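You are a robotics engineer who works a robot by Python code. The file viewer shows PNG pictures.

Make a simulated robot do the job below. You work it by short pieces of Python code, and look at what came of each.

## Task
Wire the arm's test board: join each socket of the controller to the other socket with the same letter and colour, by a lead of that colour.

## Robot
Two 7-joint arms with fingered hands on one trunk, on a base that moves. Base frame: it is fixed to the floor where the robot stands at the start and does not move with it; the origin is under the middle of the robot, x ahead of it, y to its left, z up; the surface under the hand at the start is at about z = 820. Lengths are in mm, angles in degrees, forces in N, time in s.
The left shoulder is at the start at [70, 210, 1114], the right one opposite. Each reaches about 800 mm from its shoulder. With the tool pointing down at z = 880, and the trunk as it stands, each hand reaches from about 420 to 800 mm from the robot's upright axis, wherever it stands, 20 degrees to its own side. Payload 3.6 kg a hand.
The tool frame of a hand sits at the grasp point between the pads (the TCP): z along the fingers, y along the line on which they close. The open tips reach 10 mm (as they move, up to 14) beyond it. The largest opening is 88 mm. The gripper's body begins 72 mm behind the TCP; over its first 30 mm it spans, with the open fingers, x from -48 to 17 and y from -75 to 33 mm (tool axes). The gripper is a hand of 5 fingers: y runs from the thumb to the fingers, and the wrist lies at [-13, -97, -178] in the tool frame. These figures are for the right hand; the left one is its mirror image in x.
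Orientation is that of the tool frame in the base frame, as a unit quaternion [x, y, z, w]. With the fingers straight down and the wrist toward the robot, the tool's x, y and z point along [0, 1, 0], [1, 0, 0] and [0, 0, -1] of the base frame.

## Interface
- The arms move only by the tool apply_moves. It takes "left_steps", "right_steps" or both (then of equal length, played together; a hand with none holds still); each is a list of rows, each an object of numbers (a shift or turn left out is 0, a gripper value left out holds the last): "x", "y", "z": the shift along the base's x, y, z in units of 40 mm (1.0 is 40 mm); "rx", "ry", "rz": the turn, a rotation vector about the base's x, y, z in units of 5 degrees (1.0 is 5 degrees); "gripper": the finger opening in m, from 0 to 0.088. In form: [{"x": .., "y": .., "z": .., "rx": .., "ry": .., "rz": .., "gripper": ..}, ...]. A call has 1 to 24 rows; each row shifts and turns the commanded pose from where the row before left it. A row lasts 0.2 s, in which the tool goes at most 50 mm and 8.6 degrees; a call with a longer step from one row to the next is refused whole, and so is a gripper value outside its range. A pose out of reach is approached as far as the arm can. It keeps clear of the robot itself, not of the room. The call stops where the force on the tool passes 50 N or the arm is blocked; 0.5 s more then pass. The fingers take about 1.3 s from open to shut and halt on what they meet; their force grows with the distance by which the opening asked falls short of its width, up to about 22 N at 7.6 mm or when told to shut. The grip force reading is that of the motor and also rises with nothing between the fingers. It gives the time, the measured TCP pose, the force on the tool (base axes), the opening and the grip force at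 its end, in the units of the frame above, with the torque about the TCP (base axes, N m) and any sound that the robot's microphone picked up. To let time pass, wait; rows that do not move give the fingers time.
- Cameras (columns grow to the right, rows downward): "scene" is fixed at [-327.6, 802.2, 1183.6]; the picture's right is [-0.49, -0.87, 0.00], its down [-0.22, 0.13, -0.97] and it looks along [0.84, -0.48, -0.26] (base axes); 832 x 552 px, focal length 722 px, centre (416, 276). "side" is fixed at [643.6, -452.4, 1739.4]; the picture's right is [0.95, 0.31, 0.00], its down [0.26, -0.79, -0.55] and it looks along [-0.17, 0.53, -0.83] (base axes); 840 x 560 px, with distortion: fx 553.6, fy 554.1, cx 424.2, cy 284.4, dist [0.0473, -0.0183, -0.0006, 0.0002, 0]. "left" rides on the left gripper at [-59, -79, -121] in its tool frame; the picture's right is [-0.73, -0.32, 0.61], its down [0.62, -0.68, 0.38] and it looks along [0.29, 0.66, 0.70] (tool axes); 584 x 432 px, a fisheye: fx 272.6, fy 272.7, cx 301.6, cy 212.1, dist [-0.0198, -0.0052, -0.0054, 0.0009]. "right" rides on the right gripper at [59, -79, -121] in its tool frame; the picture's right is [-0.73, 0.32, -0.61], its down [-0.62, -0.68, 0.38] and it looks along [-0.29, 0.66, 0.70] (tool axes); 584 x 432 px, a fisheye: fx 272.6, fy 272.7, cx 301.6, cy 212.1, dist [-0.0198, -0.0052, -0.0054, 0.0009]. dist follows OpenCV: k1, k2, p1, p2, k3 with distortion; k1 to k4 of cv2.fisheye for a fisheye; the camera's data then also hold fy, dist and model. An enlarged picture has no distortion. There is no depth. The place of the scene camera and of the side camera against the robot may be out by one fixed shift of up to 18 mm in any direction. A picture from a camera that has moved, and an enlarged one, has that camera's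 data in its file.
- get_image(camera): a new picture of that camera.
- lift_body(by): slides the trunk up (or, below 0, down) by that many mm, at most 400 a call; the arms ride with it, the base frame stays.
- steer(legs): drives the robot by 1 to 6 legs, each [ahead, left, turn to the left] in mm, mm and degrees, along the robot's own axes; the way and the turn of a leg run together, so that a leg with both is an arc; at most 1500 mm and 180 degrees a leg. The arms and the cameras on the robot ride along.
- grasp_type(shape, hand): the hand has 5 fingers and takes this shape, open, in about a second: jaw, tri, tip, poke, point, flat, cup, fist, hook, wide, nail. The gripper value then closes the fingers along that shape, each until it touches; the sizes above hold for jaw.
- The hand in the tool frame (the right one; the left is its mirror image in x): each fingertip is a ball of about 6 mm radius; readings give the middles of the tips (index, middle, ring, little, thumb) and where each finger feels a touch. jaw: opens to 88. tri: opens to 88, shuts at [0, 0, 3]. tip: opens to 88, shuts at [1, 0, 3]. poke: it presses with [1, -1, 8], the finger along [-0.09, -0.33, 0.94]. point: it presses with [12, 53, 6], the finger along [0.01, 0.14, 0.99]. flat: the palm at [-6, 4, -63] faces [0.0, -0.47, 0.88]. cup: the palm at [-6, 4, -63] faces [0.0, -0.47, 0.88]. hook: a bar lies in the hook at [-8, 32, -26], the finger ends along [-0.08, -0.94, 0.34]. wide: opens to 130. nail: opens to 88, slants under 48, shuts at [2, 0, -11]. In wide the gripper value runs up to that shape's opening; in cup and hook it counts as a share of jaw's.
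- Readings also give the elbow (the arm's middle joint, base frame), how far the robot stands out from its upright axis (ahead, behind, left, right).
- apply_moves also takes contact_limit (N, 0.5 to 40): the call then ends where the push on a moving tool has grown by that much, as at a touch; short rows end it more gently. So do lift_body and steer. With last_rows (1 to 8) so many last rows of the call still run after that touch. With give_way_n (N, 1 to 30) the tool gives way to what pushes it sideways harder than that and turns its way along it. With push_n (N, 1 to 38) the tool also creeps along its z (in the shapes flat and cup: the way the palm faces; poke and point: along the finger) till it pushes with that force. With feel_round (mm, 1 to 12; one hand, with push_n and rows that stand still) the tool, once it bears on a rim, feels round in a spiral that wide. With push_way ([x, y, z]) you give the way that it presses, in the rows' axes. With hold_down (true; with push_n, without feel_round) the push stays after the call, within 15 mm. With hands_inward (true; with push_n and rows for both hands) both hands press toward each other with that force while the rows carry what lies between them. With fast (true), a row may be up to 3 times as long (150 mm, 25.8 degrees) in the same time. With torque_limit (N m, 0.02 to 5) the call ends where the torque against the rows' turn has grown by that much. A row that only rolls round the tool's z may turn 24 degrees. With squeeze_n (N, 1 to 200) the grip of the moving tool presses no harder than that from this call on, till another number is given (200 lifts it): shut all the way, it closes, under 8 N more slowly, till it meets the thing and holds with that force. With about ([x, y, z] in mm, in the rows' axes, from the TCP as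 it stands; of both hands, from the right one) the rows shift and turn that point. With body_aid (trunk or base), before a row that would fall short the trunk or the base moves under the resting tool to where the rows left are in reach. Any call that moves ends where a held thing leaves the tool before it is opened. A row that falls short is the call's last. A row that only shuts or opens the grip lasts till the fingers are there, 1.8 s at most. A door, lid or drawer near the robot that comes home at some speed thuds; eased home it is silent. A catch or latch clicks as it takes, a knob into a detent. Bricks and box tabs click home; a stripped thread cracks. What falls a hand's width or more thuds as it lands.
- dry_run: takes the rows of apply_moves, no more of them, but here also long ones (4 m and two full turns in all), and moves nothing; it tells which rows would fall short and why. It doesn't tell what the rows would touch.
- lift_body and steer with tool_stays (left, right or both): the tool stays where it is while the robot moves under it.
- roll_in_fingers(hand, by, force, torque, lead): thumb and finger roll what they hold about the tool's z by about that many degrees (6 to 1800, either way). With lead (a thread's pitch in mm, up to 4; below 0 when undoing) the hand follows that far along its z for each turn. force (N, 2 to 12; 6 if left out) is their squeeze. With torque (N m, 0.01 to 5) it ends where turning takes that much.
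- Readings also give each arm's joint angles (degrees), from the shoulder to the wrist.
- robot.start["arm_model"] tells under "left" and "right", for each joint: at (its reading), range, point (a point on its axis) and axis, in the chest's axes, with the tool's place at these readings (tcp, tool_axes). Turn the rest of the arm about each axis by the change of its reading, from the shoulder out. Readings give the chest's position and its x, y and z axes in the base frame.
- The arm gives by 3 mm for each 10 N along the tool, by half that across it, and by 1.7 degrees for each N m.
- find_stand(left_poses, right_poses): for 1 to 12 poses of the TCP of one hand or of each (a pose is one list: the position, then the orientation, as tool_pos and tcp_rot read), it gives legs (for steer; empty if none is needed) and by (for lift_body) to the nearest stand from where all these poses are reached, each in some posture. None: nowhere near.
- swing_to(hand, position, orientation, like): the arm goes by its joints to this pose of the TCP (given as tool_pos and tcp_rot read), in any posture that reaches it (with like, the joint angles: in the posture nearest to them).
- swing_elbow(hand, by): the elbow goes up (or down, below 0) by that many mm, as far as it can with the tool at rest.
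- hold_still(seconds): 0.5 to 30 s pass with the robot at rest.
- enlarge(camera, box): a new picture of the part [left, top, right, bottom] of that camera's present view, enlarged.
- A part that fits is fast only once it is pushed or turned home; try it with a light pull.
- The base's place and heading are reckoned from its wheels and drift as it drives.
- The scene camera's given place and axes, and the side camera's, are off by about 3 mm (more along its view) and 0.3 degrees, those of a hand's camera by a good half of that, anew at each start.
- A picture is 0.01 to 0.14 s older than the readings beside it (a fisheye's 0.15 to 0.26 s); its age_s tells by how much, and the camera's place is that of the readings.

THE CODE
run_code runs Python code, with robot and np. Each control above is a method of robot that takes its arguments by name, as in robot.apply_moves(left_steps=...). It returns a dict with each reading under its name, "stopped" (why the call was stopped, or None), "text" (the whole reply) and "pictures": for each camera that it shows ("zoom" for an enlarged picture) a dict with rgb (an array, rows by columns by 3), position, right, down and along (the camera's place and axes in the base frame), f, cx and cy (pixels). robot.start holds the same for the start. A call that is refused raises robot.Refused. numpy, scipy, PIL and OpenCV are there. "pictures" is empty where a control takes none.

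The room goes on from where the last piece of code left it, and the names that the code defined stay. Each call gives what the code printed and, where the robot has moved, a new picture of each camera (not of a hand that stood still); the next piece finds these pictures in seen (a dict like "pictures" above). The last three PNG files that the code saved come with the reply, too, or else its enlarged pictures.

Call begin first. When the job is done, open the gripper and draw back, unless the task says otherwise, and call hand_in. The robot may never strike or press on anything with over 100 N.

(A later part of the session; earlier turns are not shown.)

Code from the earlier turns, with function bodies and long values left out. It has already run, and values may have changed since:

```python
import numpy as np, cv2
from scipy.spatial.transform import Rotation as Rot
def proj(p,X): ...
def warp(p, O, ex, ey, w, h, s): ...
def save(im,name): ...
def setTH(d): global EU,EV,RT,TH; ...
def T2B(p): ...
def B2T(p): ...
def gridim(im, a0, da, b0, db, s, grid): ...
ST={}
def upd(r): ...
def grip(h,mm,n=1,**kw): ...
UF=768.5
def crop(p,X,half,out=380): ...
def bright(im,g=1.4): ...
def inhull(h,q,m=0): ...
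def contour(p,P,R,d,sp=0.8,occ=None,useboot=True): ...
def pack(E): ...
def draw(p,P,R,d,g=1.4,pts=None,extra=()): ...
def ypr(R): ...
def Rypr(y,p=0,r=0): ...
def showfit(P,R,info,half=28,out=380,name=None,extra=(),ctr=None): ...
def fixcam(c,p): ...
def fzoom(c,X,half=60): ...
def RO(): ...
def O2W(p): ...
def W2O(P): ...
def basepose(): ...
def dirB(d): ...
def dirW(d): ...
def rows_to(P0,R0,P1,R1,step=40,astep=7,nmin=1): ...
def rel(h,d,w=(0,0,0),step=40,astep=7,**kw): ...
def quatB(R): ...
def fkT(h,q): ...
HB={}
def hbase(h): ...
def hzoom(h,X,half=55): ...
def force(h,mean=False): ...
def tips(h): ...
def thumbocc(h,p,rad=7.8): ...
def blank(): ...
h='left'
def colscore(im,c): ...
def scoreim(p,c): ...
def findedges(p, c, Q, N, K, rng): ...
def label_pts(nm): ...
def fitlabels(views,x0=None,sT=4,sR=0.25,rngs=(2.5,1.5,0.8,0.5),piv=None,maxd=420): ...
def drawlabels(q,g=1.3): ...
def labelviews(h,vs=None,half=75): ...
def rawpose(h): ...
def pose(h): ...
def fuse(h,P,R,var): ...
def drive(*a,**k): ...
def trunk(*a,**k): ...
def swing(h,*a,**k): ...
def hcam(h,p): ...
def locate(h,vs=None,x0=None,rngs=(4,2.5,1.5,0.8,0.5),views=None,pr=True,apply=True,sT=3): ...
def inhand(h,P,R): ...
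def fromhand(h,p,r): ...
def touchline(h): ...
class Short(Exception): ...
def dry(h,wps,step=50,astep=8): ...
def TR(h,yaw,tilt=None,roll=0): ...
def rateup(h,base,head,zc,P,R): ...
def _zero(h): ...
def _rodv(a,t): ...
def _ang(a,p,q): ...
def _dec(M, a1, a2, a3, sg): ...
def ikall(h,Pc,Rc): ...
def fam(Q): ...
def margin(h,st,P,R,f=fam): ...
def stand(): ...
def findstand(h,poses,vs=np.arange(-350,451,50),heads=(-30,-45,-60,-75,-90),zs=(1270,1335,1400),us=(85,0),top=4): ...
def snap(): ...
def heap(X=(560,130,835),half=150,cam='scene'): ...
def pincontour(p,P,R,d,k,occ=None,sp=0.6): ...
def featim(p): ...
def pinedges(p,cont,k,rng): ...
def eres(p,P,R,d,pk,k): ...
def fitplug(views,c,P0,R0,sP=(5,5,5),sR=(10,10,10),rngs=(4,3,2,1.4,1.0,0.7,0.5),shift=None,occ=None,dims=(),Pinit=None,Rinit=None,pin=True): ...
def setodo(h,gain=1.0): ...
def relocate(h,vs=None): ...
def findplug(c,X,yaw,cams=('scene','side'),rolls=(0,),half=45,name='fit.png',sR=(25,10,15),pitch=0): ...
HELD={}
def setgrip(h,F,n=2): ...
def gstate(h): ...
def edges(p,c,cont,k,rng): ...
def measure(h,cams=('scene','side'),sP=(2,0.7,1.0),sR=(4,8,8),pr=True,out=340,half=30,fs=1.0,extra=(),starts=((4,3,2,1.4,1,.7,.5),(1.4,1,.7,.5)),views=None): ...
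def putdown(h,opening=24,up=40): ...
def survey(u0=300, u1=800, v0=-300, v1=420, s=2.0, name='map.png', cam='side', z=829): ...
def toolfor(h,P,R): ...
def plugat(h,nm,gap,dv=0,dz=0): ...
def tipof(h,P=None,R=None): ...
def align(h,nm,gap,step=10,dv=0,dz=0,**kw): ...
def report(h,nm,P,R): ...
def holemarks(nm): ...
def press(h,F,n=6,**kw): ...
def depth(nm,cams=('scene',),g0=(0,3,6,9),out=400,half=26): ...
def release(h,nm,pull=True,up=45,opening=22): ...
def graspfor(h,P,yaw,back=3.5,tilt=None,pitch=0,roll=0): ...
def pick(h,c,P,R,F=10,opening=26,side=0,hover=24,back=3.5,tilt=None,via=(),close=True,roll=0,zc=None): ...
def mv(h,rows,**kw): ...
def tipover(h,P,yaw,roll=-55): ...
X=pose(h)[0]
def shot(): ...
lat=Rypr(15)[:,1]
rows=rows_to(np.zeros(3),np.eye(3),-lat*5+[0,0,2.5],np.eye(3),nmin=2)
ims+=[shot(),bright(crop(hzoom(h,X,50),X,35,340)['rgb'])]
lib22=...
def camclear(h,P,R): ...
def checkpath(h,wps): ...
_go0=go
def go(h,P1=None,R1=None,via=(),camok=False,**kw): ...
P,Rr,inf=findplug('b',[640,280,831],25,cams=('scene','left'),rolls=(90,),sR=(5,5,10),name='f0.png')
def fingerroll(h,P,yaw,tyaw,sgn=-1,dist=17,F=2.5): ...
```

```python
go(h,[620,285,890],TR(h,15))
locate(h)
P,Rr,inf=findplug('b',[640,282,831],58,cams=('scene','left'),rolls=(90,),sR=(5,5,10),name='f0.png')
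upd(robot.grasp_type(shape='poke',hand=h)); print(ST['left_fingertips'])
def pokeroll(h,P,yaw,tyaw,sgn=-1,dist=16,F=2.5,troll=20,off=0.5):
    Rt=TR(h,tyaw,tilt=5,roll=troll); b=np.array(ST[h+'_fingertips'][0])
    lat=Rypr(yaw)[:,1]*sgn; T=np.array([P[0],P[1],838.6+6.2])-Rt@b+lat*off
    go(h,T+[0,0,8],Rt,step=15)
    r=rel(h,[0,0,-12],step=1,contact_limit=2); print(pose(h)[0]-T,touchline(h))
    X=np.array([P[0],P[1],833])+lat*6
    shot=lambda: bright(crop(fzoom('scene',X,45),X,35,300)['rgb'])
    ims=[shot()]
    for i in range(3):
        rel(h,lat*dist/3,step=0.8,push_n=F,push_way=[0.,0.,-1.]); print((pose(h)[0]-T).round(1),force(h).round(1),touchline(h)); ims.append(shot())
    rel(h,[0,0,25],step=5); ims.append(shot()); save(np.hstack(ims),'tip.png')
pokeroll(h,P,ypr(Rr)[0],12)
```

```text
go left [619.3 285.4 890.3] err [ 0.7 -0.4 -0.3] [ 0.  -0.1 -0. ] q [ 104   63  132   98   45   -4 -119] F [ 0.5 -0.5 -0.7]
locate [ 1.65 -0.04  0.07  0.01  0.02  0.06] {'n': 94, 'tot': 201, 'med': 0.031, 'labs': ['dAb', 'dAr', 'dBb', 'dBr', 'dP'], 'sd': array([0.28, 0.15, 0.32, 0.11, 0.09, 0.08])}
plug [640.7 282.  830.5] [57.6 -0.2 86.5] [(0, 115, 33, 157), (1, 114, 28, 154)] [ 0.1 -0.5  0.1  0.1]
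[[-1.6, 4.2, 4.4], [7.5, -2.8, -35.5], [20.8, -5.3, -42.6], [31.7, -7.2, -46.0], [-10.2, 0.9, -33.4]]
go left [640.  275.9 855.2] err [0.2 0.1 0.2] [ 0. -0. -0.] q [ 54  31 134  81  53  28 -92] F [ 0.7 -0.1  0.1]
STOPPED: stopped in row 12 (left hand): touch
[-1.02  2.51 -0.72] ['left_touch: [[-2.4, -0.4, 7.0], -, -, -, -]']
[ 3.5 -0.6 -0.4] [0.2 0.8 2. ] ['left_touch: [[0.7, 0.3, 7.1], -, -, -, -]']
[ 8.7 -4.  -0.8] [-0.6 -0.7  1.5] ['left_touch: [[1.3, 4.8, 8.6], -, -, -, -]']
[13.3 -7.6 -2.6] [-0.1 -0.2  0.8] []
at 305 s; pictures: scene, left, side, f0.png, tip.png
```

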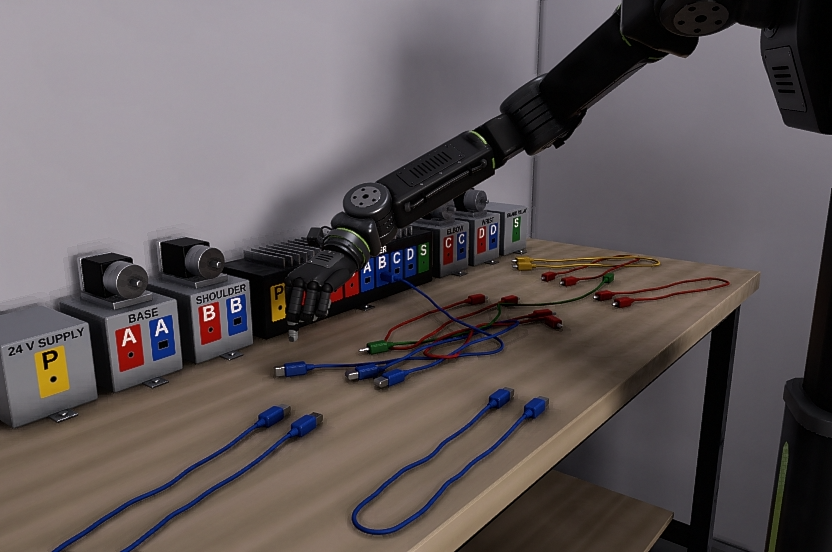

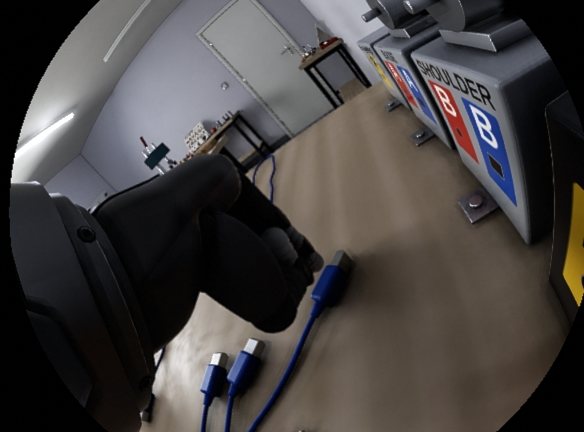

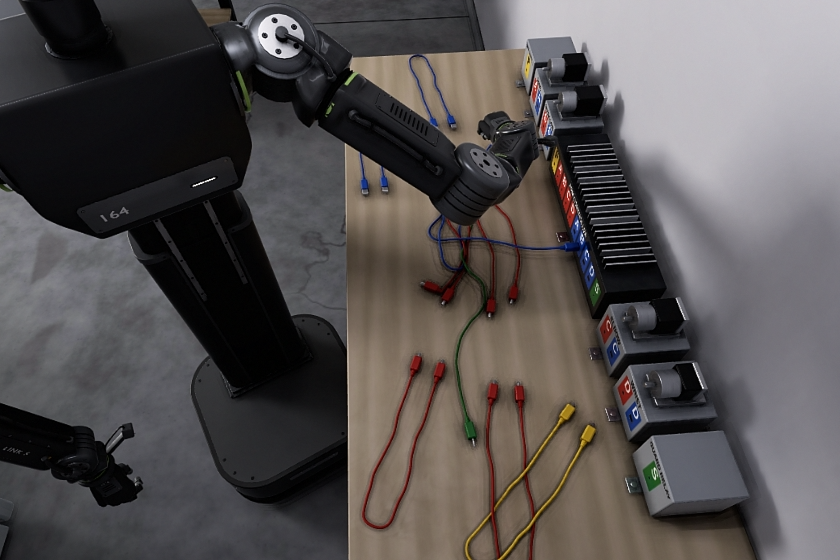

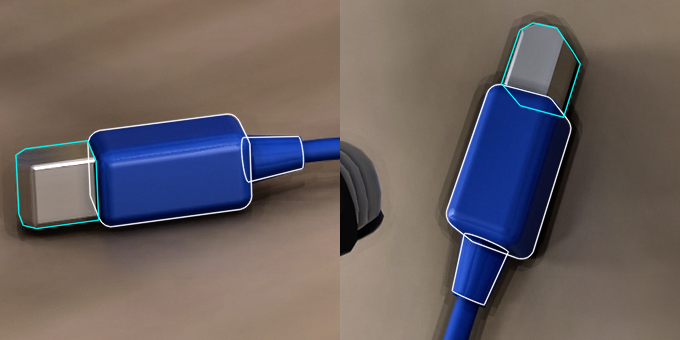

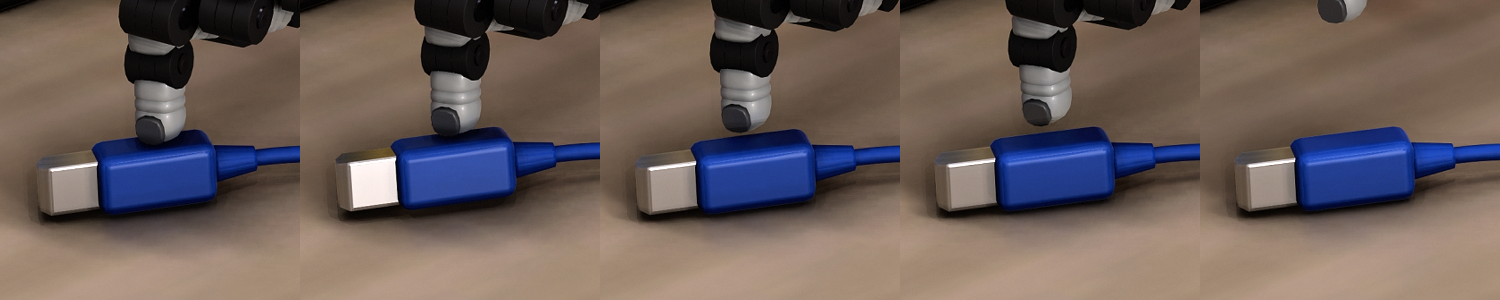

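```python
go(h,[615,295,890],TR(h,25))
upd(robot.grasp_type(shape='tri',hand=h)); grip(h,40,n=2)
locate(h)
P,Rr,inf=findplug('b',[641,282,831],58,cams=('scene','left'),rolls=(90,),sR=(5,5,10),name='f0.png')
def pushtip(h,P,yaw,hz=11.0,path=((3,0),(7,5),(6,1),(5,-1)),back=1.5,step=3):
    Rt=TR(h,yaw,tilt=0); t=np.array(ST[h+'_fingertips']); b=np.array([0,(t[0,1]+t[1,1]-2*t[4,1])/4,2.7])
    lat=-Rypr(yaw)[:,1]*(1 if h=='left' else -1); T=np.array([P[0],P[1],824+hz])-lat*(6.6+4.6+2.5)-Rypr(yaw)[:,0]*back-Rt@b
    go(h,T+[0,0,20],Rt,step=15,camok=True); go(h,T,Rt,step=4,contact_limit=3,check=False,camok=True)
    X=np.array([P[0],P[1],833])+lat*6
    shot=lambda: bright(crop(hzoom(h,X,50),X,30,300)['rgb'])
    ims=[shot()]
    for a,z in path:
        rel(h,lat*a+[0,0,z],step=step); ims.append(shot())
    rel(h,[0,0,25],step=5); ims.append(bright(crop(fzoom('scene',X,45),X,35,300)['rgb'])); save(np.vstack([np.hstack(ims[:3]),np.hstack(ims[3:6])]),'tip.png')
pushtip(h,P,ypr(Rr)[0])
```

```text
go left [614.6 295.6 889.5] err [ 0.4 -0.6  0.5] [-0.   0.1 -0.1] q [  88   57  136   95   60   10 -117] F [-0.6  0.3  0. ]
locate [ 0.63 -1.07 -0.37  0.04  0.18 -0.05] {'n': 83, 'tot': 168, 'med': 0.072, 'labs': ['dAb', 'dAr', 'dBr', 'dP'], 'sd': array([0.31, 0.2 , 0.36, 0.13, 0.09, 0.09])}
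plug [642.7 280.4 830.2] [56.7 -0.3 86.2] [(0, 121, 39, 156), (1, 103, 19, 152)] [ 0.4 -0.4  0.2 -0.1]
Traceback (most recent call last):
  File "code67", line 16, in <module>
    pushtip(h,P,ypr(Rr)[0])
    ~~~~~~~^^^^^^^^^^^^^^^^
  File "code67", line 9, in pushtip
    go(h,T+[0,0,20],Rt,step=15,camok=True); go(h,T,Rt,step=4,contact_limit=3,check=False,camok=True)
    ~~^^^^^^^^^^^^^^^^^^^^^^^^^^^^^^^^^^^^
Short: camera clearance 18
at 310 s; pictures: scene, left, side, f0.png
```

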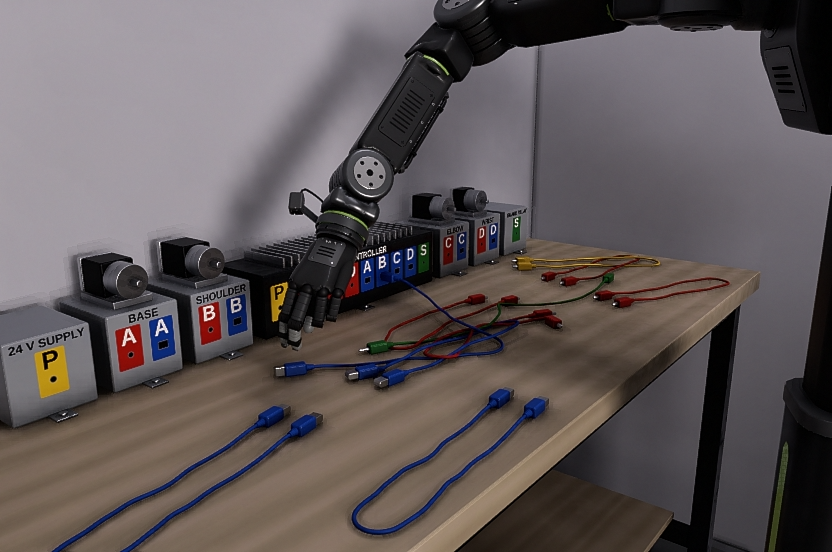

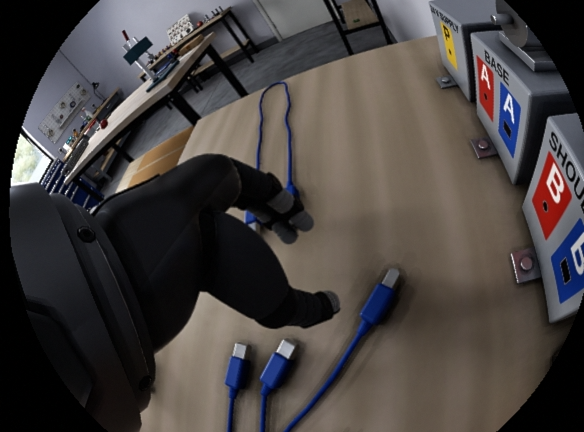

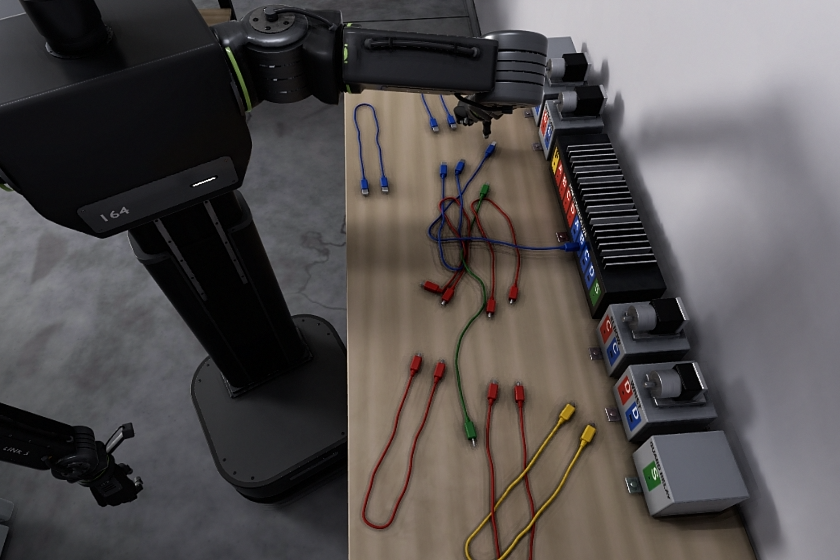

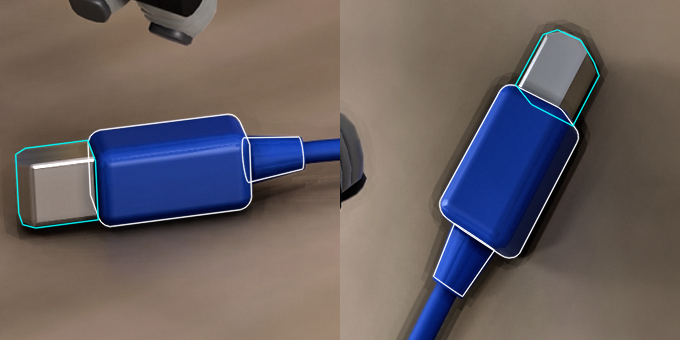

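```python
def pushtip(h,P,yaw,tyaw,hz=11.0,path=((3,0),(7,5),(6,1),(5,-1)),back=3,step=3):
    Rt=TR(h,tyaw,tilt=2); t=np.array(ST[h+'_fingertips']); b=np.array([-7.3 if h=='left' else 7.3,(t[0,1]+t[1,1]-2*t[4,1])/4,2.7])
    lat=-Rypr(yaw)[:,1]*(1 if h=='left' else -1); T=np.array([P[0],P[1],824+hz])-lat*(6.6+4.6+2.5)-Rypr(yaw)[:,0]*back-Rt@b
    print('cam',T+Rt@HB[h]['position']+lat*21)
    go(h,T+[0,0,20],Rt,step=15); go(h,T,Rt,step=4,contact_limit=3,check=False)
    X=np.array([P[0],P[1],833])+lat*6
    shot=lambda: bright(crop(fzoom('scene',X,45),X,30,300)['rgb'])
    ims=[bright(crop(hzoom(h,X,50),X,30,300)['rgb'])]
    for a,z in path:
        rel(h,lat*a+[0,0,z],step=step); ims.append(bright(crop(hzoom(h,X,50),X,30,300)['rgb']))
    rel(h,[0,0,25],step=5); ims.append(shot()); save(np.vstack([np.hstack(ims[:3]),np.hstack(ims[3:6])]),'tip.png')
pushtip(h,P,ypr(Rr)[0],10)
```

```text
cam [711.76 178.29 961.34]
go left [627.1 257.8 858.1] err [-0.2  0.4 -0.6] [-0. -0.  0.] q [  84   54  141   91   52   11 -123] F [ 0.2 -0.2 -0.5]
go left [626.8 258.3 837.5] err [ 0.  -0.1 -0.1] [-0. -0.  0.] q [  77   54  146   87   52   11 -120] F [-0.2 -0.5  0.1]
at 317 s; pictures: scene, left, side, tip.png
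```

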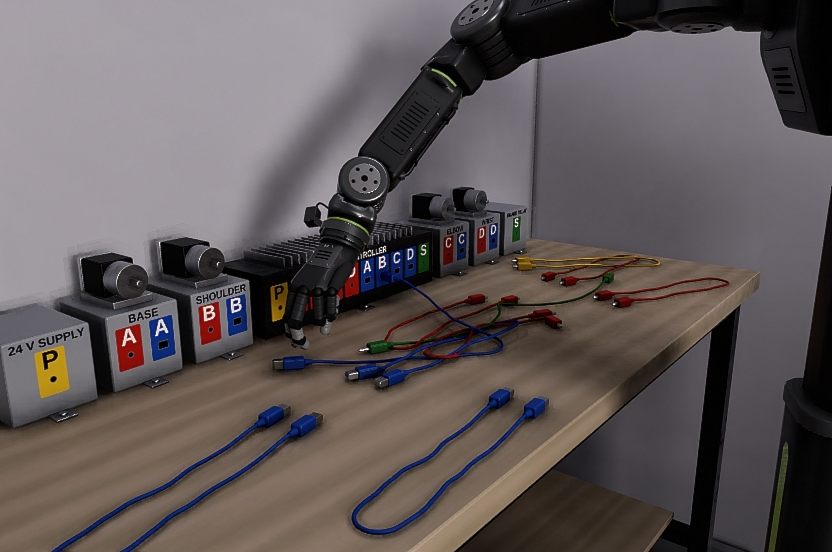

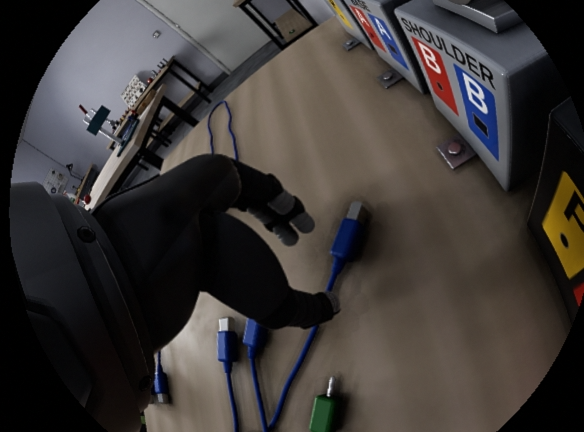

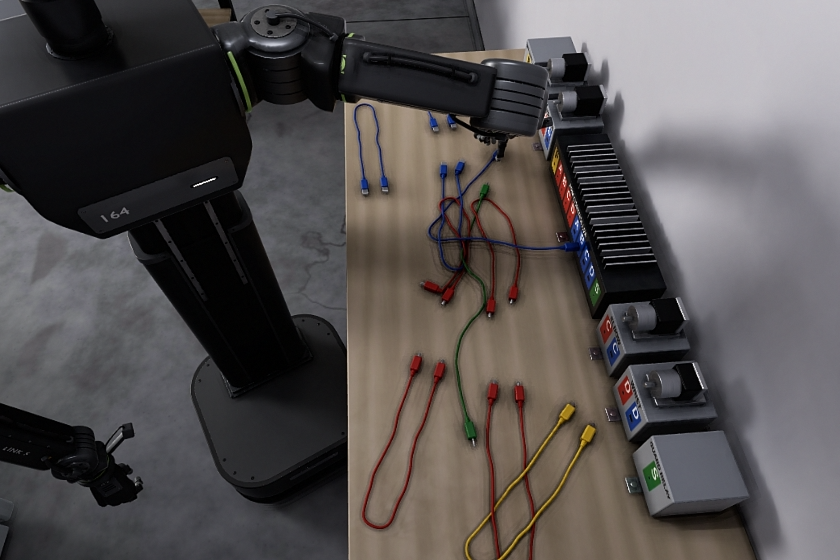

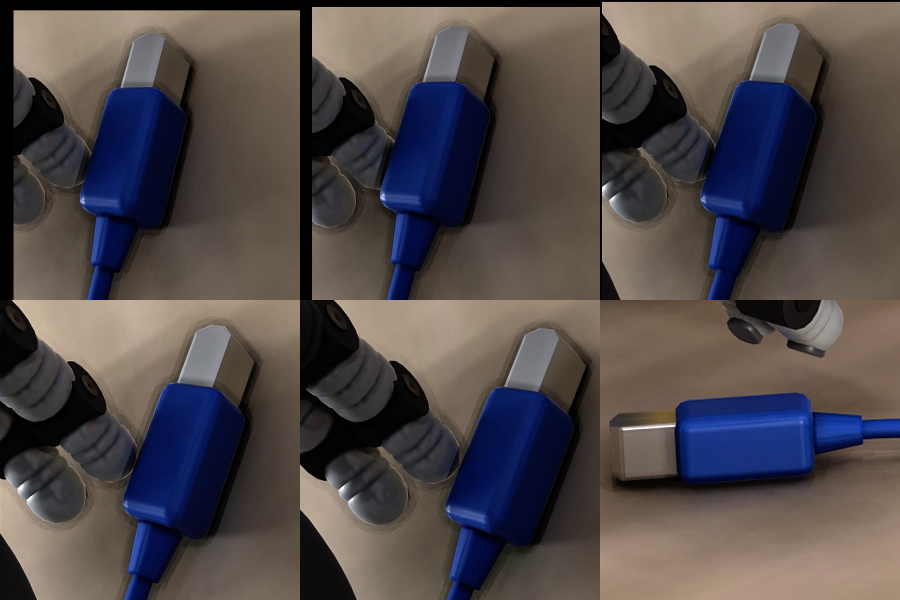

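```python
go(h,[635,275,885],TR(h,20)); locate(h)
P,Rr,inf=findplug('b',[658,270,831],50,cams=('scene','left'),rolls=(90,),sR=(5,5,10),name='f0.png')
print(camclear(h,*graspfor(h,P,ypr(Rr)[0])),camclear(h,*graspfor(h,P,ypr(Rr)[0],tilt=5)))
```

```text
go left [634.8 275.3 885.1] err [ 0.2 -0.3 -0.1] [-0.  0.  0.] q [  87   55  138   93   59    8 -118] F [ 0.  -0.4 -0.5]
locate [ 0.6  -0.83 -1.42 -0.16  0.37 -0.06] {'n': 104, 'tot': 197, 'med': 0.069, 'labs': ['cP', 'dAb', 'dAr', 'dBb', 'dBr'], 'sd': array([0.18, 0.14, 0.28, 0.12, 0.08, 0.07])}
plug [659.3 267.6 830.1] [49.7  0.1 86.8] [(0, 123, 40, 159), (1, 109, 33, 152)] [ 0.2 -0.4  0.1 -0. ]
30.497323128636253 20.28529664114808
at 318 s; pictures: scene, left, side, f0.png
```

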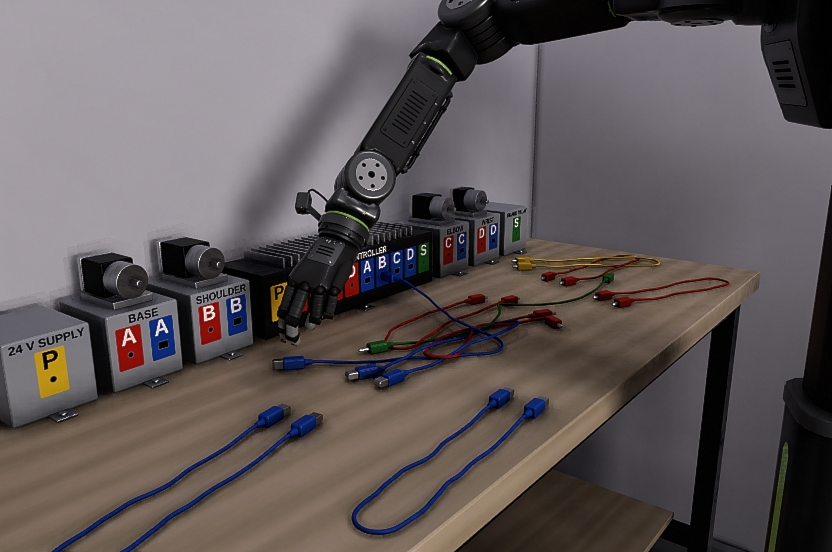

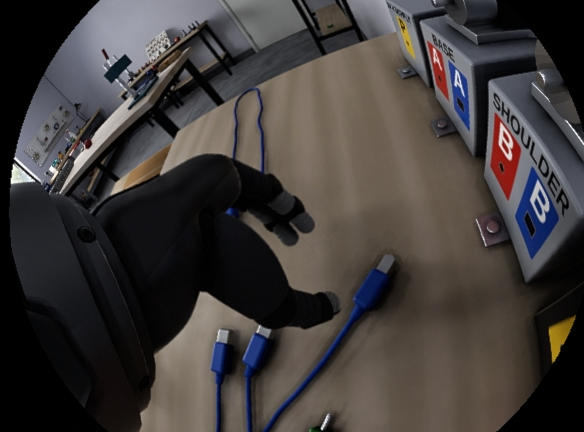

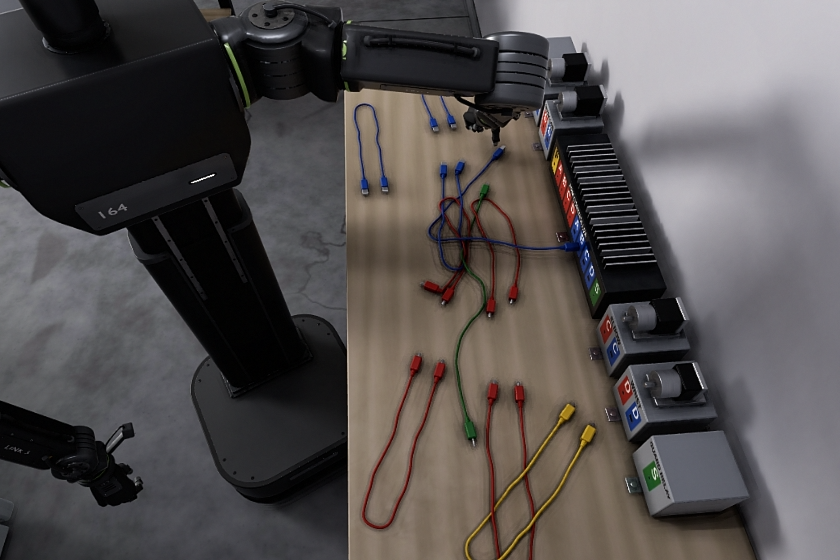

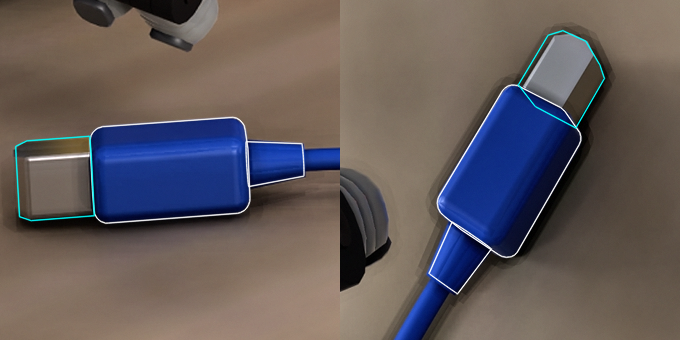

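```python
b=hbase(h); C=B2T(b['position']); Rc=np.array([B2T(b[k]) for k in ('right','down','along')]).T
def wire(q,C,Rc,lo,hi,im):
    V8=np.array([[x,y,z] for x in (lo[0],hi[0]) for y in (lo[1],hi[1]) for z in (lo[2],hi[2])],float)@Rc.T+C; u=proj(q,T2B(V8))
    for i in range(8):
        for j in range(i):
            if bin(i^j).count('1')==1: cv2.line(im,tuple(u[i].astype(int).tolist()),tuple(u[j].astype(int).tolist()),(0,255,0),1,cv2.LINE_AA)
    cv2.drawMarker(im,tuple(proj(q,T2B(C)).astype(int).tolist()),(255,0,255),cv2.MARKER_CROSS,12,1); return im
q=crop(fzoom('scene',C,60),C,55,500); a=wire(q,C,Rc,(-14,-14,-24),(14,14,0),bright(q['rgb'],2).copy())
X=np.array([800,290.3,945]); q2=fzoom('scene',X,70)
m=gridim(bright(warp(q2,T2B([740,290.3,990]),EU,[0,0,-1],125,100,5)),740,1,990,-1,5,10)
X=np.array([790,20,925]); q3=fzoom('scene',[790,170,925],70)
m2=gridim(bright(warp(q3,T2B([740,172,990]),EU,[0,0,-1],100,100,5)),740,1,990,-1,5,10)
save(np.hstack([a,m,m2]),'cam.png')
```

```text
at 318 s; pictures: cam.png
```

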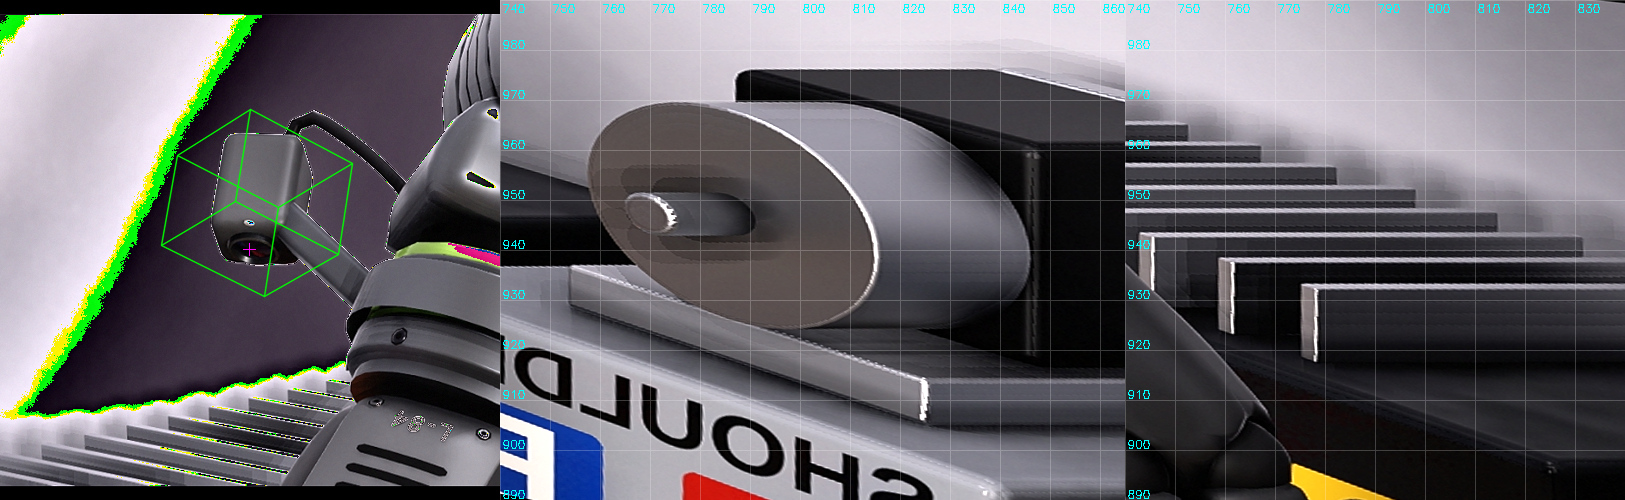

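```python
lib23=r'''
def bright(im,g=1.4): return np.clip(np.asarray(im).astype(np.float32)*g,0,255).astype(np.uint8)
OBST=[([768.5,-530,800],[900,570,918]),([778,-165,800],[900,205,934]),([-1e3,-1e4,700],[1e4,1e4,824]),([900,-1e4,0],[2e3,1e4,3e3])]
for _vm in (290.3,405.3,-249.7,-364.7): OBST+=[([787,_vm-25,900],[900,_vm+25,971]),([770,_vm-5,942],[790,_vm+5,952]),([778,_vm-30,900],[900,_vm+30,926])]
def clear(c): return min(np.linalg.norm(np.maximum(0,np.maximum(np.array(lo)-c,c-np.array(hi)))) for lo,hi in OBST)
def camclear(h,P,R):
    c=P+R@HB[h]['position']; w=P+R@np.array([13 if h=='left' else -13,-97,-178.])
    return min(clear(c),clear(c-20*(R@HB[h]['along'])),clear(w)-35)
def go(h,P1=None,R1=None,via=(),camok=False,**kw):
    hbase(h); w=checkpath(h,list(via)+[(P1,R1)])
    if w<(15 if camok else 20): raise Short('camera clearance %.0f'%w)
    return _go0(h,P1,R1,via=via,**kw)
def rollflat(h,X,yaw,tilt=6,th0=32,zf=20.0,adv=5,n=8):
    s=1 if h=='left' else -1
    go(h,[X[0],X[1],852],TR(h,yaw,tilt),step=12)
    go(h,[X[0],X[1],848],TR(h,yaw,tilt,roll=s*th0),step=10,astep=5)
    P,R,inf=measure(h,cams=('scene',),out=300); ims=[inf['im']]
    r=rel(h,[0,0,-18],step=1.0,contact_limit=2); print(pose(h)[0],touchline(h))
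    P,R,inf=measure(h,cams=('scene',),out=300); ims.append(inf['im'])
    Pt,Rt=pose(h); D0=22.5; right=-s*Rypr(yaw)[:,1]
    fb=lambda D: np.array([0,D/2,2.7])
    F0=Pt+Rt@fb(D0); zth=(Pt+Rt@np.array([0,-D0/2,2.5]))[2]+0.8; print('finger z',F0[2]-824,'thumb z',zth-824)
    rows=[]; Pp,Rp=Pt,Rt
    for i in range(1,n+1):
        op=10.5+2.5*i; D=op+12; z=F0[2]+(824+zf-F0[2])*min(1,i/2)
        th=np.degrees(np.arcsin((z-zth)/D)); Rn=TR(h,yaw,tilt,roll=s*th); Fp=F0+right*adv*i; Fp[2]=z; Pn=Fp-Rn@fb(D)
        w=rows_to(Pp,Rp,Pn,Rn,50,8.5)[0]; w['gripper']=op/1000; rows.append(w); Pp,Rp=Pn,Rn
    mv(h,rows); HELD.pop(h,None); Y=np.array([X[0],X[1],832])+right*(adv*n-5)
    ims.append(np.hstack([bright(crop(hzoom(h,Y,50),Y,30,300)['rgb']),bright(crop(fzoom('scene',Y,45),Y,30,300)['rgb'])]))
    rel(h,[0,0,25],step=5)
    ims.append(np.hstack([bright(crop(hzoom(h,Y,50),Y,30,300)['rgb']),bright(crop(fzoom('scene',Y,45),Y,30,300)['rgb'])]))
    save(np.vstack([np.hstack(ims[:2]),np.hstack(ims[2:])]),'tip.png'); return Y
'''
open('/workdir/lib23.py','w').write(lib23); exec(lib23)
pick(h,'b',P,Rr,F=10,tilt=6,close=False,back=1.5)
rel(h,[0,0,2.2]); HELD[h]['ih']=(HELD[h]['ih'][0]+[0,0,2.2],HELD[h]['ih'][1]); setgrip(h,10); gstate(h)
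rel(h,[0,0,12],step=6)
Y=rollflat(h,[680,305],15)
```

```text
hover fit [-0.4 -0.6 -1. ] [48.7  1.2 88.7] [(0, 77, 36, 125)]
STOPPED: stopped in row 9 (left hand): touch
touch z 835.7 []
low fit [0.5 0.1 0.6] [(0, 93, 36, 148)]
t 328.1 w 9.9 F 9.5 [[-7.0, 9.9, 4.2], [8.0, 10.7, 3.0], [-0.1, -12.4, 2.3]] ['[[-6.2, 6.1, 3.5], [8.6, 6.6, 2.9], -, -, [-0.6, -7.5, 1.9]]']
go left [679.8 305.  851.8] err [0.2 0.  0.2] [-0.   0.1  0. ] q [  50   46  137   70   81   37 -121] F [ 0.8  0.7 -0.9]
Traceback (most recent call last):
  File "code71", line 39, in <module>
    Y=rollflat(h,[680,305],15)
Short: camera clearance 2
at 330 s; pictures: scene, left, side, fit.png
```

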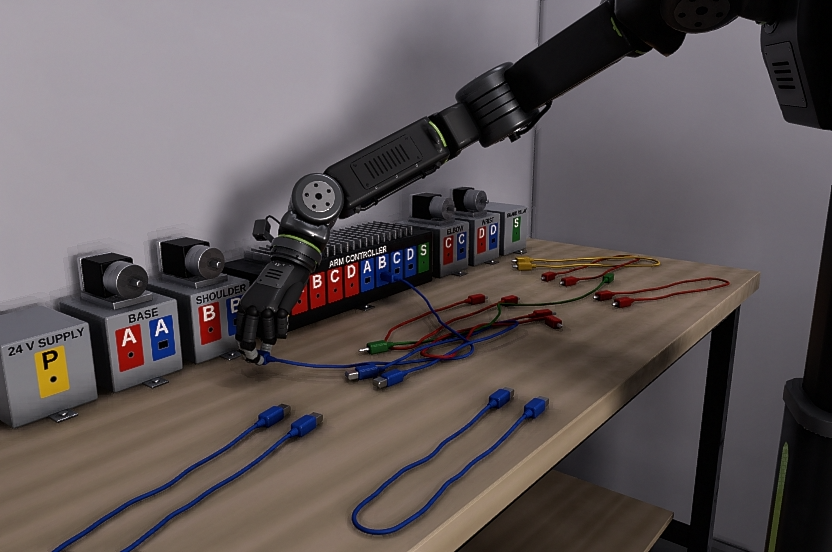

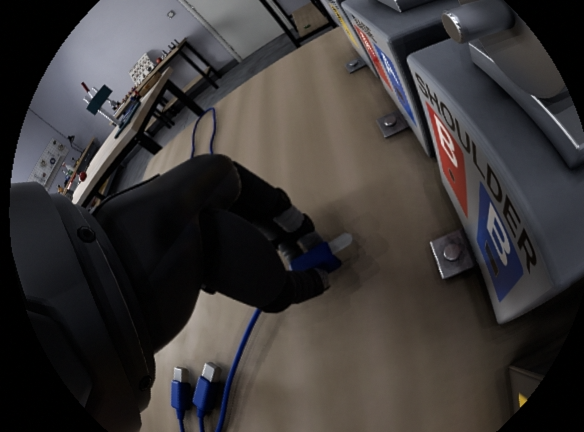

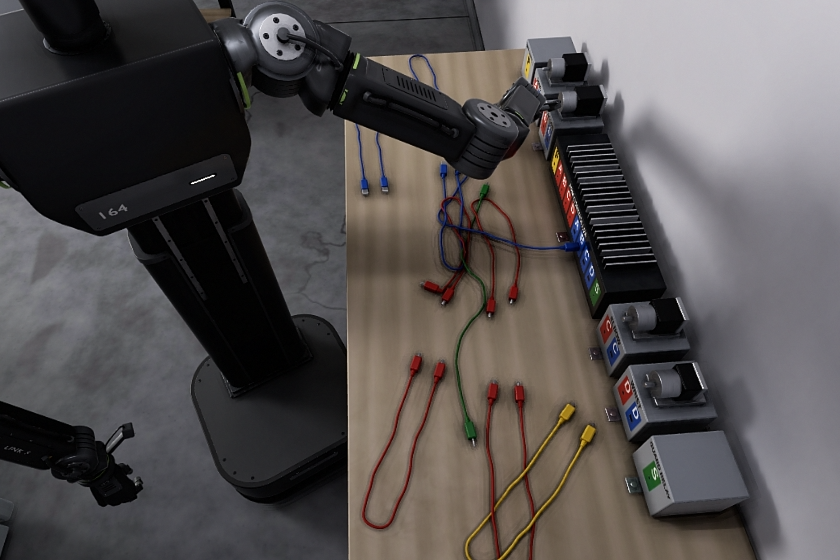

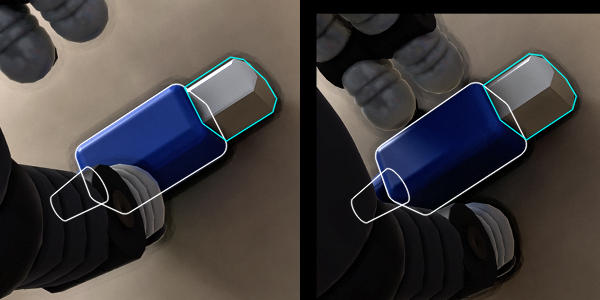

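```python
Y=rollflat(h,[640,315],12)
```

```text
go left [639.7 315.3 852.2] err [ 0.3 -0.3 -0.2] [ 0.1 -0.1 -0.1] q [  50   44  138   81   96   35 -140] F [ 0.4 -0.4  0.2]
go left [640.3 314.4 847.9] err [-0.3  0.6  0.1] [-0. -0.  0.] q [ 30  22 120  68  65  45 -82] F [1.5 0.4 0.6]
held [640.7 317.7 841.9] [  6.1  -2.3 118.8] | in hand [ 1.8 -0.5 -6.6] [-6.2  7.1 87.6] [(0, 73, 30, 117), (1, 96, 42, 136)] sd [0.1 0.5 0.3 0.7 0.3 0.2] [-0.1 -0.5]
STOPPED: stopped in row 11 (left hand): touch
[639.79 315.76 839.53] ['left_touch: [[-6.4, 5.6, 4.2], [6.9, 6.0, 1.2], -, -, [-0.5, -9.1, 2.3]]']
held [640.6 319.  834.1] [ 11.6  -1.3 119.2] | in hand [ 2.  -0.4 -6. ] [-0.8  4.9 87.2] [(0, 70, 27, 109), (1, 105, 47, 141)] sd [0.2 0.5 0.3 0.8 0.3 0.2] [-0.7  0.1]
finger z 19.243934271524836 thumb z 8.244126361422786
at 341 s; pictures: scene, left, side, tip.png
```

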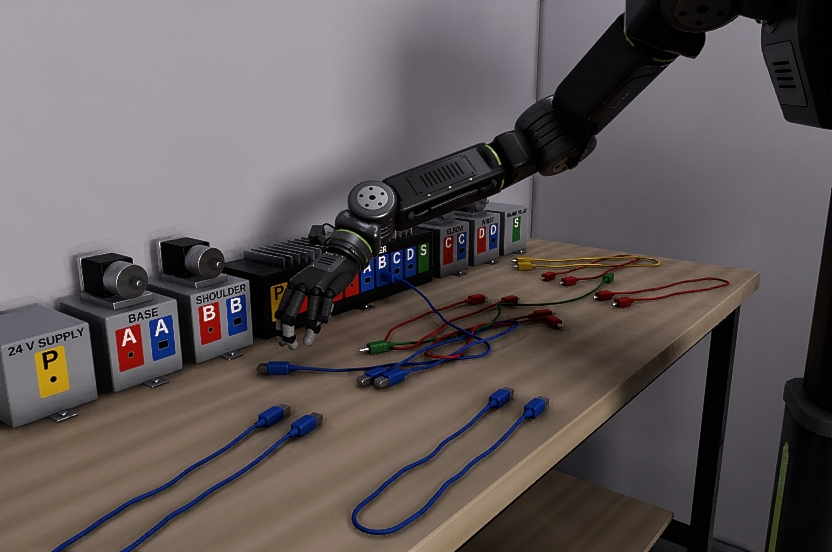

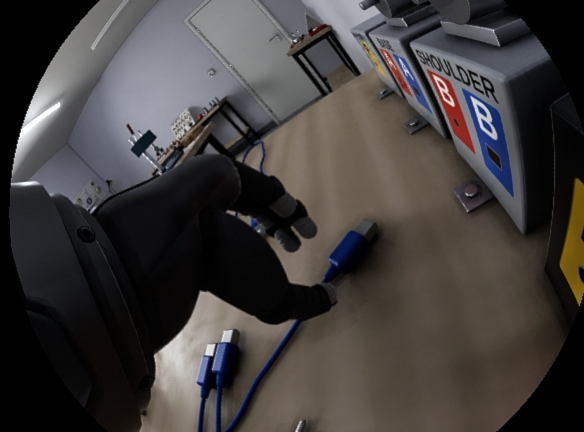

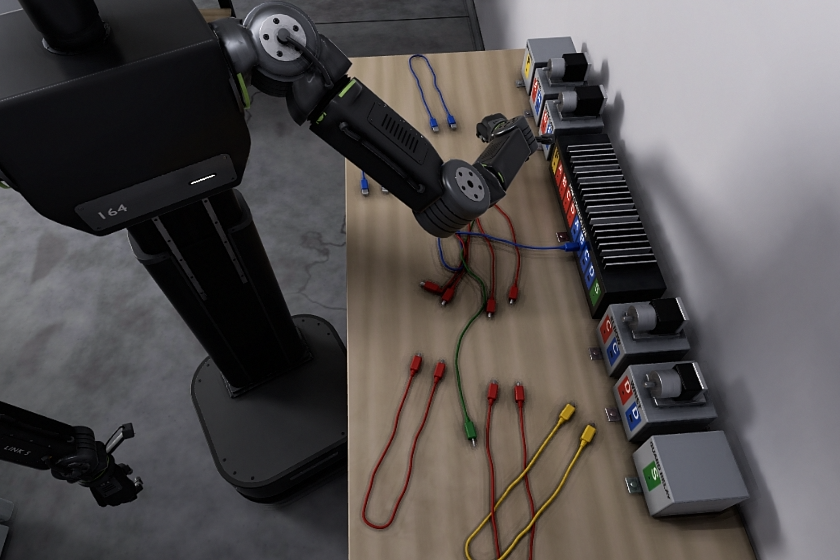

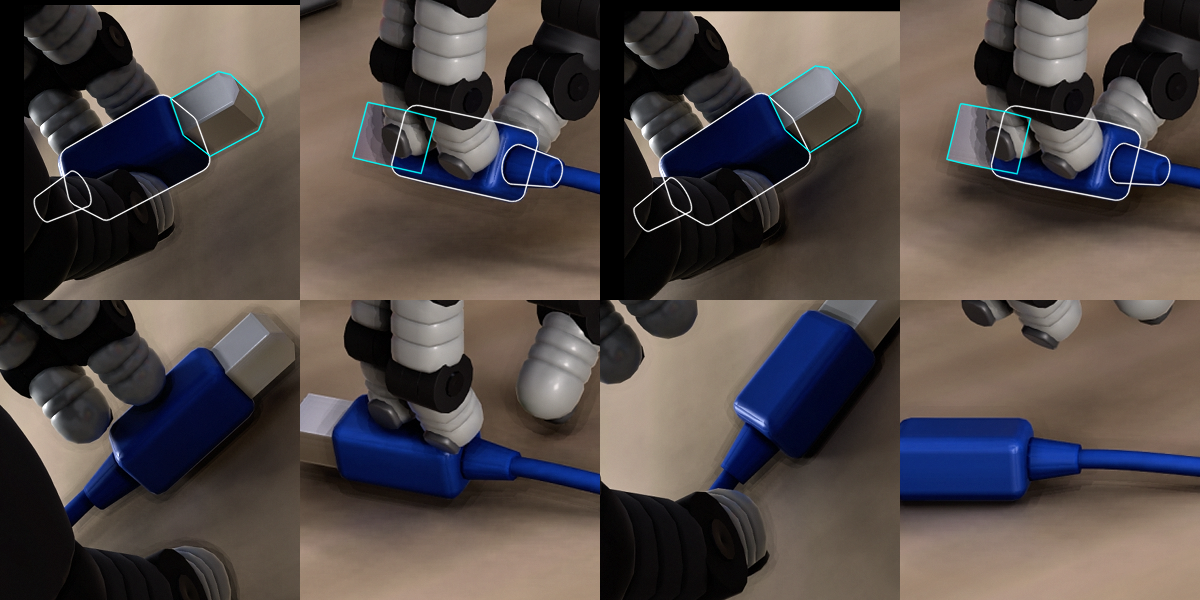

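```python
go(h,[630,290,900],TR(h,10))
print(stand(),ST['left_joint angles'])
famm=lambda Q:(Q[:,2]>20)&(Q[:,1]<135)&(Q[:,0]>-20)&(Q[:,5]<0)
famp=lambda Q:(Q[:,2]>20)&(Q[:,1]<135)&(Q[:,0]>-20)&(Q[:,5]>0)
for st in (stand(),(50,100,-65,1290),(50,200,-65,1290),(50,200,-45,1250),(50,250,-75,1250),(50,300,-60,1200)):
    print(np.round(st))
    for P_,R_ in (([655,300,835],TR(h,35,22)),([680,280,900],TR(h,0,22)),([680,280,900],TR(h,0,22,-45)),([690,268,880],TR(h,0,22,-90)),([742,268,864],TR(h,0,22,-90))):
        a=margin(h,st,P_,R_,famm); b=margin(h,st,P_,R_,famp); print('    ',int(a[0]),None if a[1] is None else a[1].round(0),int(b[0]),None if b[1] is None else b[1].round(0))
```

```text
go left [630.4 289.9 900. ] err [-0.4  0.1 -0. ] [ 0.1 -0.1 -0. ] q [  61   38  131   98  115   35 -158] F [-0.7 -0.4 -0.5]
(np.float64(50.69741450544879), np.float64(-27.115863444447655), np.float64(-64.66747690099551), np.float64(1293.6334021424884)) [60.7, 38.5, 130.7, 97.8, 114.8, 35.2, -158.4]
[  51.  -27.  -65. 1294.]
     25 [ 32.  27. 121.  74. -77. -53.  92.] 25 [ 32.  27. 121.  74. 103.  53. -88.]
     28 [ 35.  22. 118.  96. -40. -52.  33.] 24 [  35.   22.  118.   96.  140.   52. -147.]
     32 [138.  84.  96.  75. -90. -47.   4.] 1 [  40.   59.  146.   75.  129.   79. -164.]
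     -50 None -50 None
     -50 None -50 None
[  50  100  -65 1290]
     29 [ 49.  15. 118.  85. -91. -52. 102.] 29 [ 49.  15. 118.  85.  89.  52. -78.]
     31 [ 52.   8. 114. 105. -55. -44.  42.] 31 [  52.    8.  114.  105.  125.   44. -138.]
     32 [130.  69. 115.  97. -75. -36.  -9.] 5 [165.  72.  93.  97.  99.  24. 166.]
     9 [ 124.  103.  137.   57. -113.  -70.   25.] 9 [ 124.  103.  137.   57.   67.   70. -155.]
     0 [ 145.  117.  143.   26. -143.  -70.   46.] 0 [ 145.  117.  143.   26.   37.   70. -134.]
[  50  200  -65 1290]
     27 [  58.    6.  116.   84. -104.  -53.  117.] 27 [ 58.   6. 116.  84.  76.  53. -63.]
     25 [ 73.   3. 122. 106. -78. -26.  54.] 25 [  73.    3.  122.  106.  102.   26. -126.]
     25 [144.  65. 122. 106. -52. -20. -34.] 25 [144.  65. 122. 106. 128.  20. 146.]
     0 [-19.  16.  77.  76.  75. -81.  94.] 0 [ -19.   16.   77.   76. -105.   81.  -86.]
     19 [ 151.  100.  125.   58. -117.  -56.   30.] 19 [ 151.  100.  125.   58.   63.   56. -150.]
[  50  200  -45 1250]
     15 [  81.   -7.  129.   82. -144.  -46.  140.] 15 [ 81.  -7. 129.  82.  36.  46. -40.]
     10 [  95.  -12.  134.  102. -149.  -14.  110.] 10 [ 95. -12. 134. 102.  31.  14. -70.]
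     22 [ 91.   2. 124. 109. -58. -59.  24.] 18 [  89.    0.  121.  109.  124.   61. -154.]
     16 [-19.  31.  38.  87.  84. -64. 111.] 16 [-19.  31.  38.  87. -96.  64. -69.]
     28 [-15.  46.  21.  70. 102. -53. 103.] 28 [-15.  46.  21.  70. -78.  53. -77.]
[  50  250  -75 1250]
     27 [  64.   13.  120.   92. -107.  -53.  113.] 27 [ 64.  13. 120.  92.  73.  53. -67.]
     30 [ 72.   7. 117. 111. -79. -34.  55.] 30 [  72.    7.  117.  111.  101.   34. -125.]
     31 [137.  57. 112. 112. -62. -32. -11.] 13 [155.  61. 104. 112. 121.  24. 159.]
     8 [147.  85. 102.  86. -86. -72.  11.] 3 [ 120.   84.  127.   86.   97.   75. -169.]
     13 [137.  91. 118.  70. -93. -67.  23.] 13 [ 137.   91.  118.   70.   87.   67. -157.]
[  50  300  -60 1200]
     19 [  86.   -3.  125.   90. -138.  -52.  136.] 19 [ 86.  -3. 125.  90.  42.  52. -44.]
     14 [ 101.   -8.  128.  108. -145.  -22.  108.] 15 [103.  -6. 131. 108.  25.  21. -64.]
     24 [103.   9. 122. 118. -63. -54.  27.] 21 [  97.    5.  118.  118.  118.   60. -149.]
     18 [150.  70. 129. 102. -90. -46.   6.] 7 [ -20.   18.   57.  102. -109.   74.  -56.]
     13 [-18.  28.  52.  88.  76. -67. 119.] 13 [ -18.   28.   52.   88. -104.   67.  -61.]
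at 342 s; pictures: scene, left, side
```

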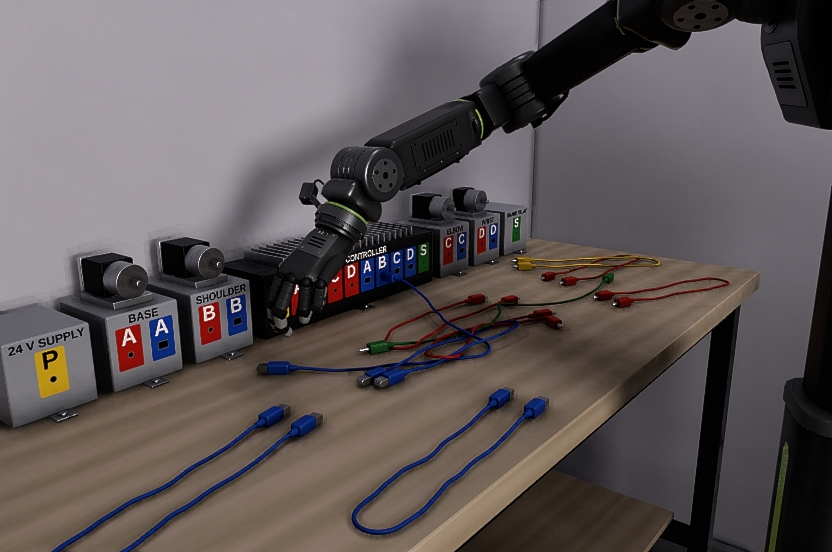

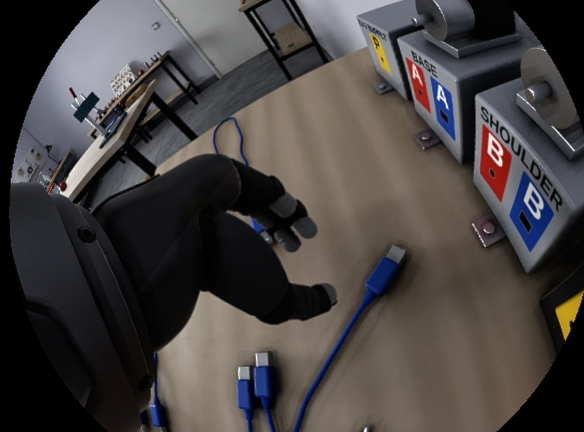

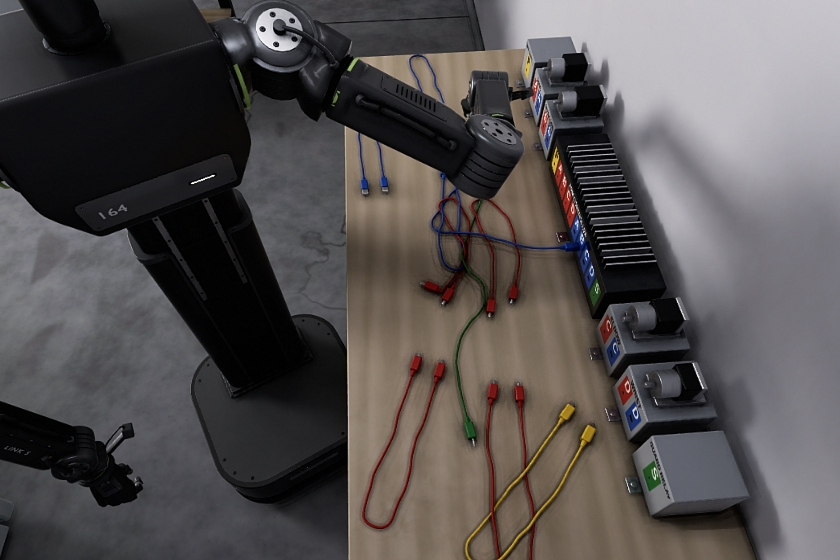

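```python
locate(h)
P,Rr,inf=findplug('b',[655,295,831],40,cams=('scene','left'),rolls=(0,90),sR=(5,5,10),name='f0.png')
```

```text
locate [ 1.38 -0.93 -1.4  -0.19  0.28  0.21] {'n': 142, 'tot': 231, 'med': 0.043, 'labs': ['cP', 'dAb', 'dAr', 'dBb', 'dBr'], 'sd': array([0.15, 0.13, 0.22, 0.09, 0.07, 0.06])}
plug [662.1 289.8 829.3] [37.5  0.  -4.6] [(0, 88, 14, 154), (1, 126, 54, 151)] [ 0.4 -0.   0.  -0.2]
at 342 s; pictures: f0.png
```

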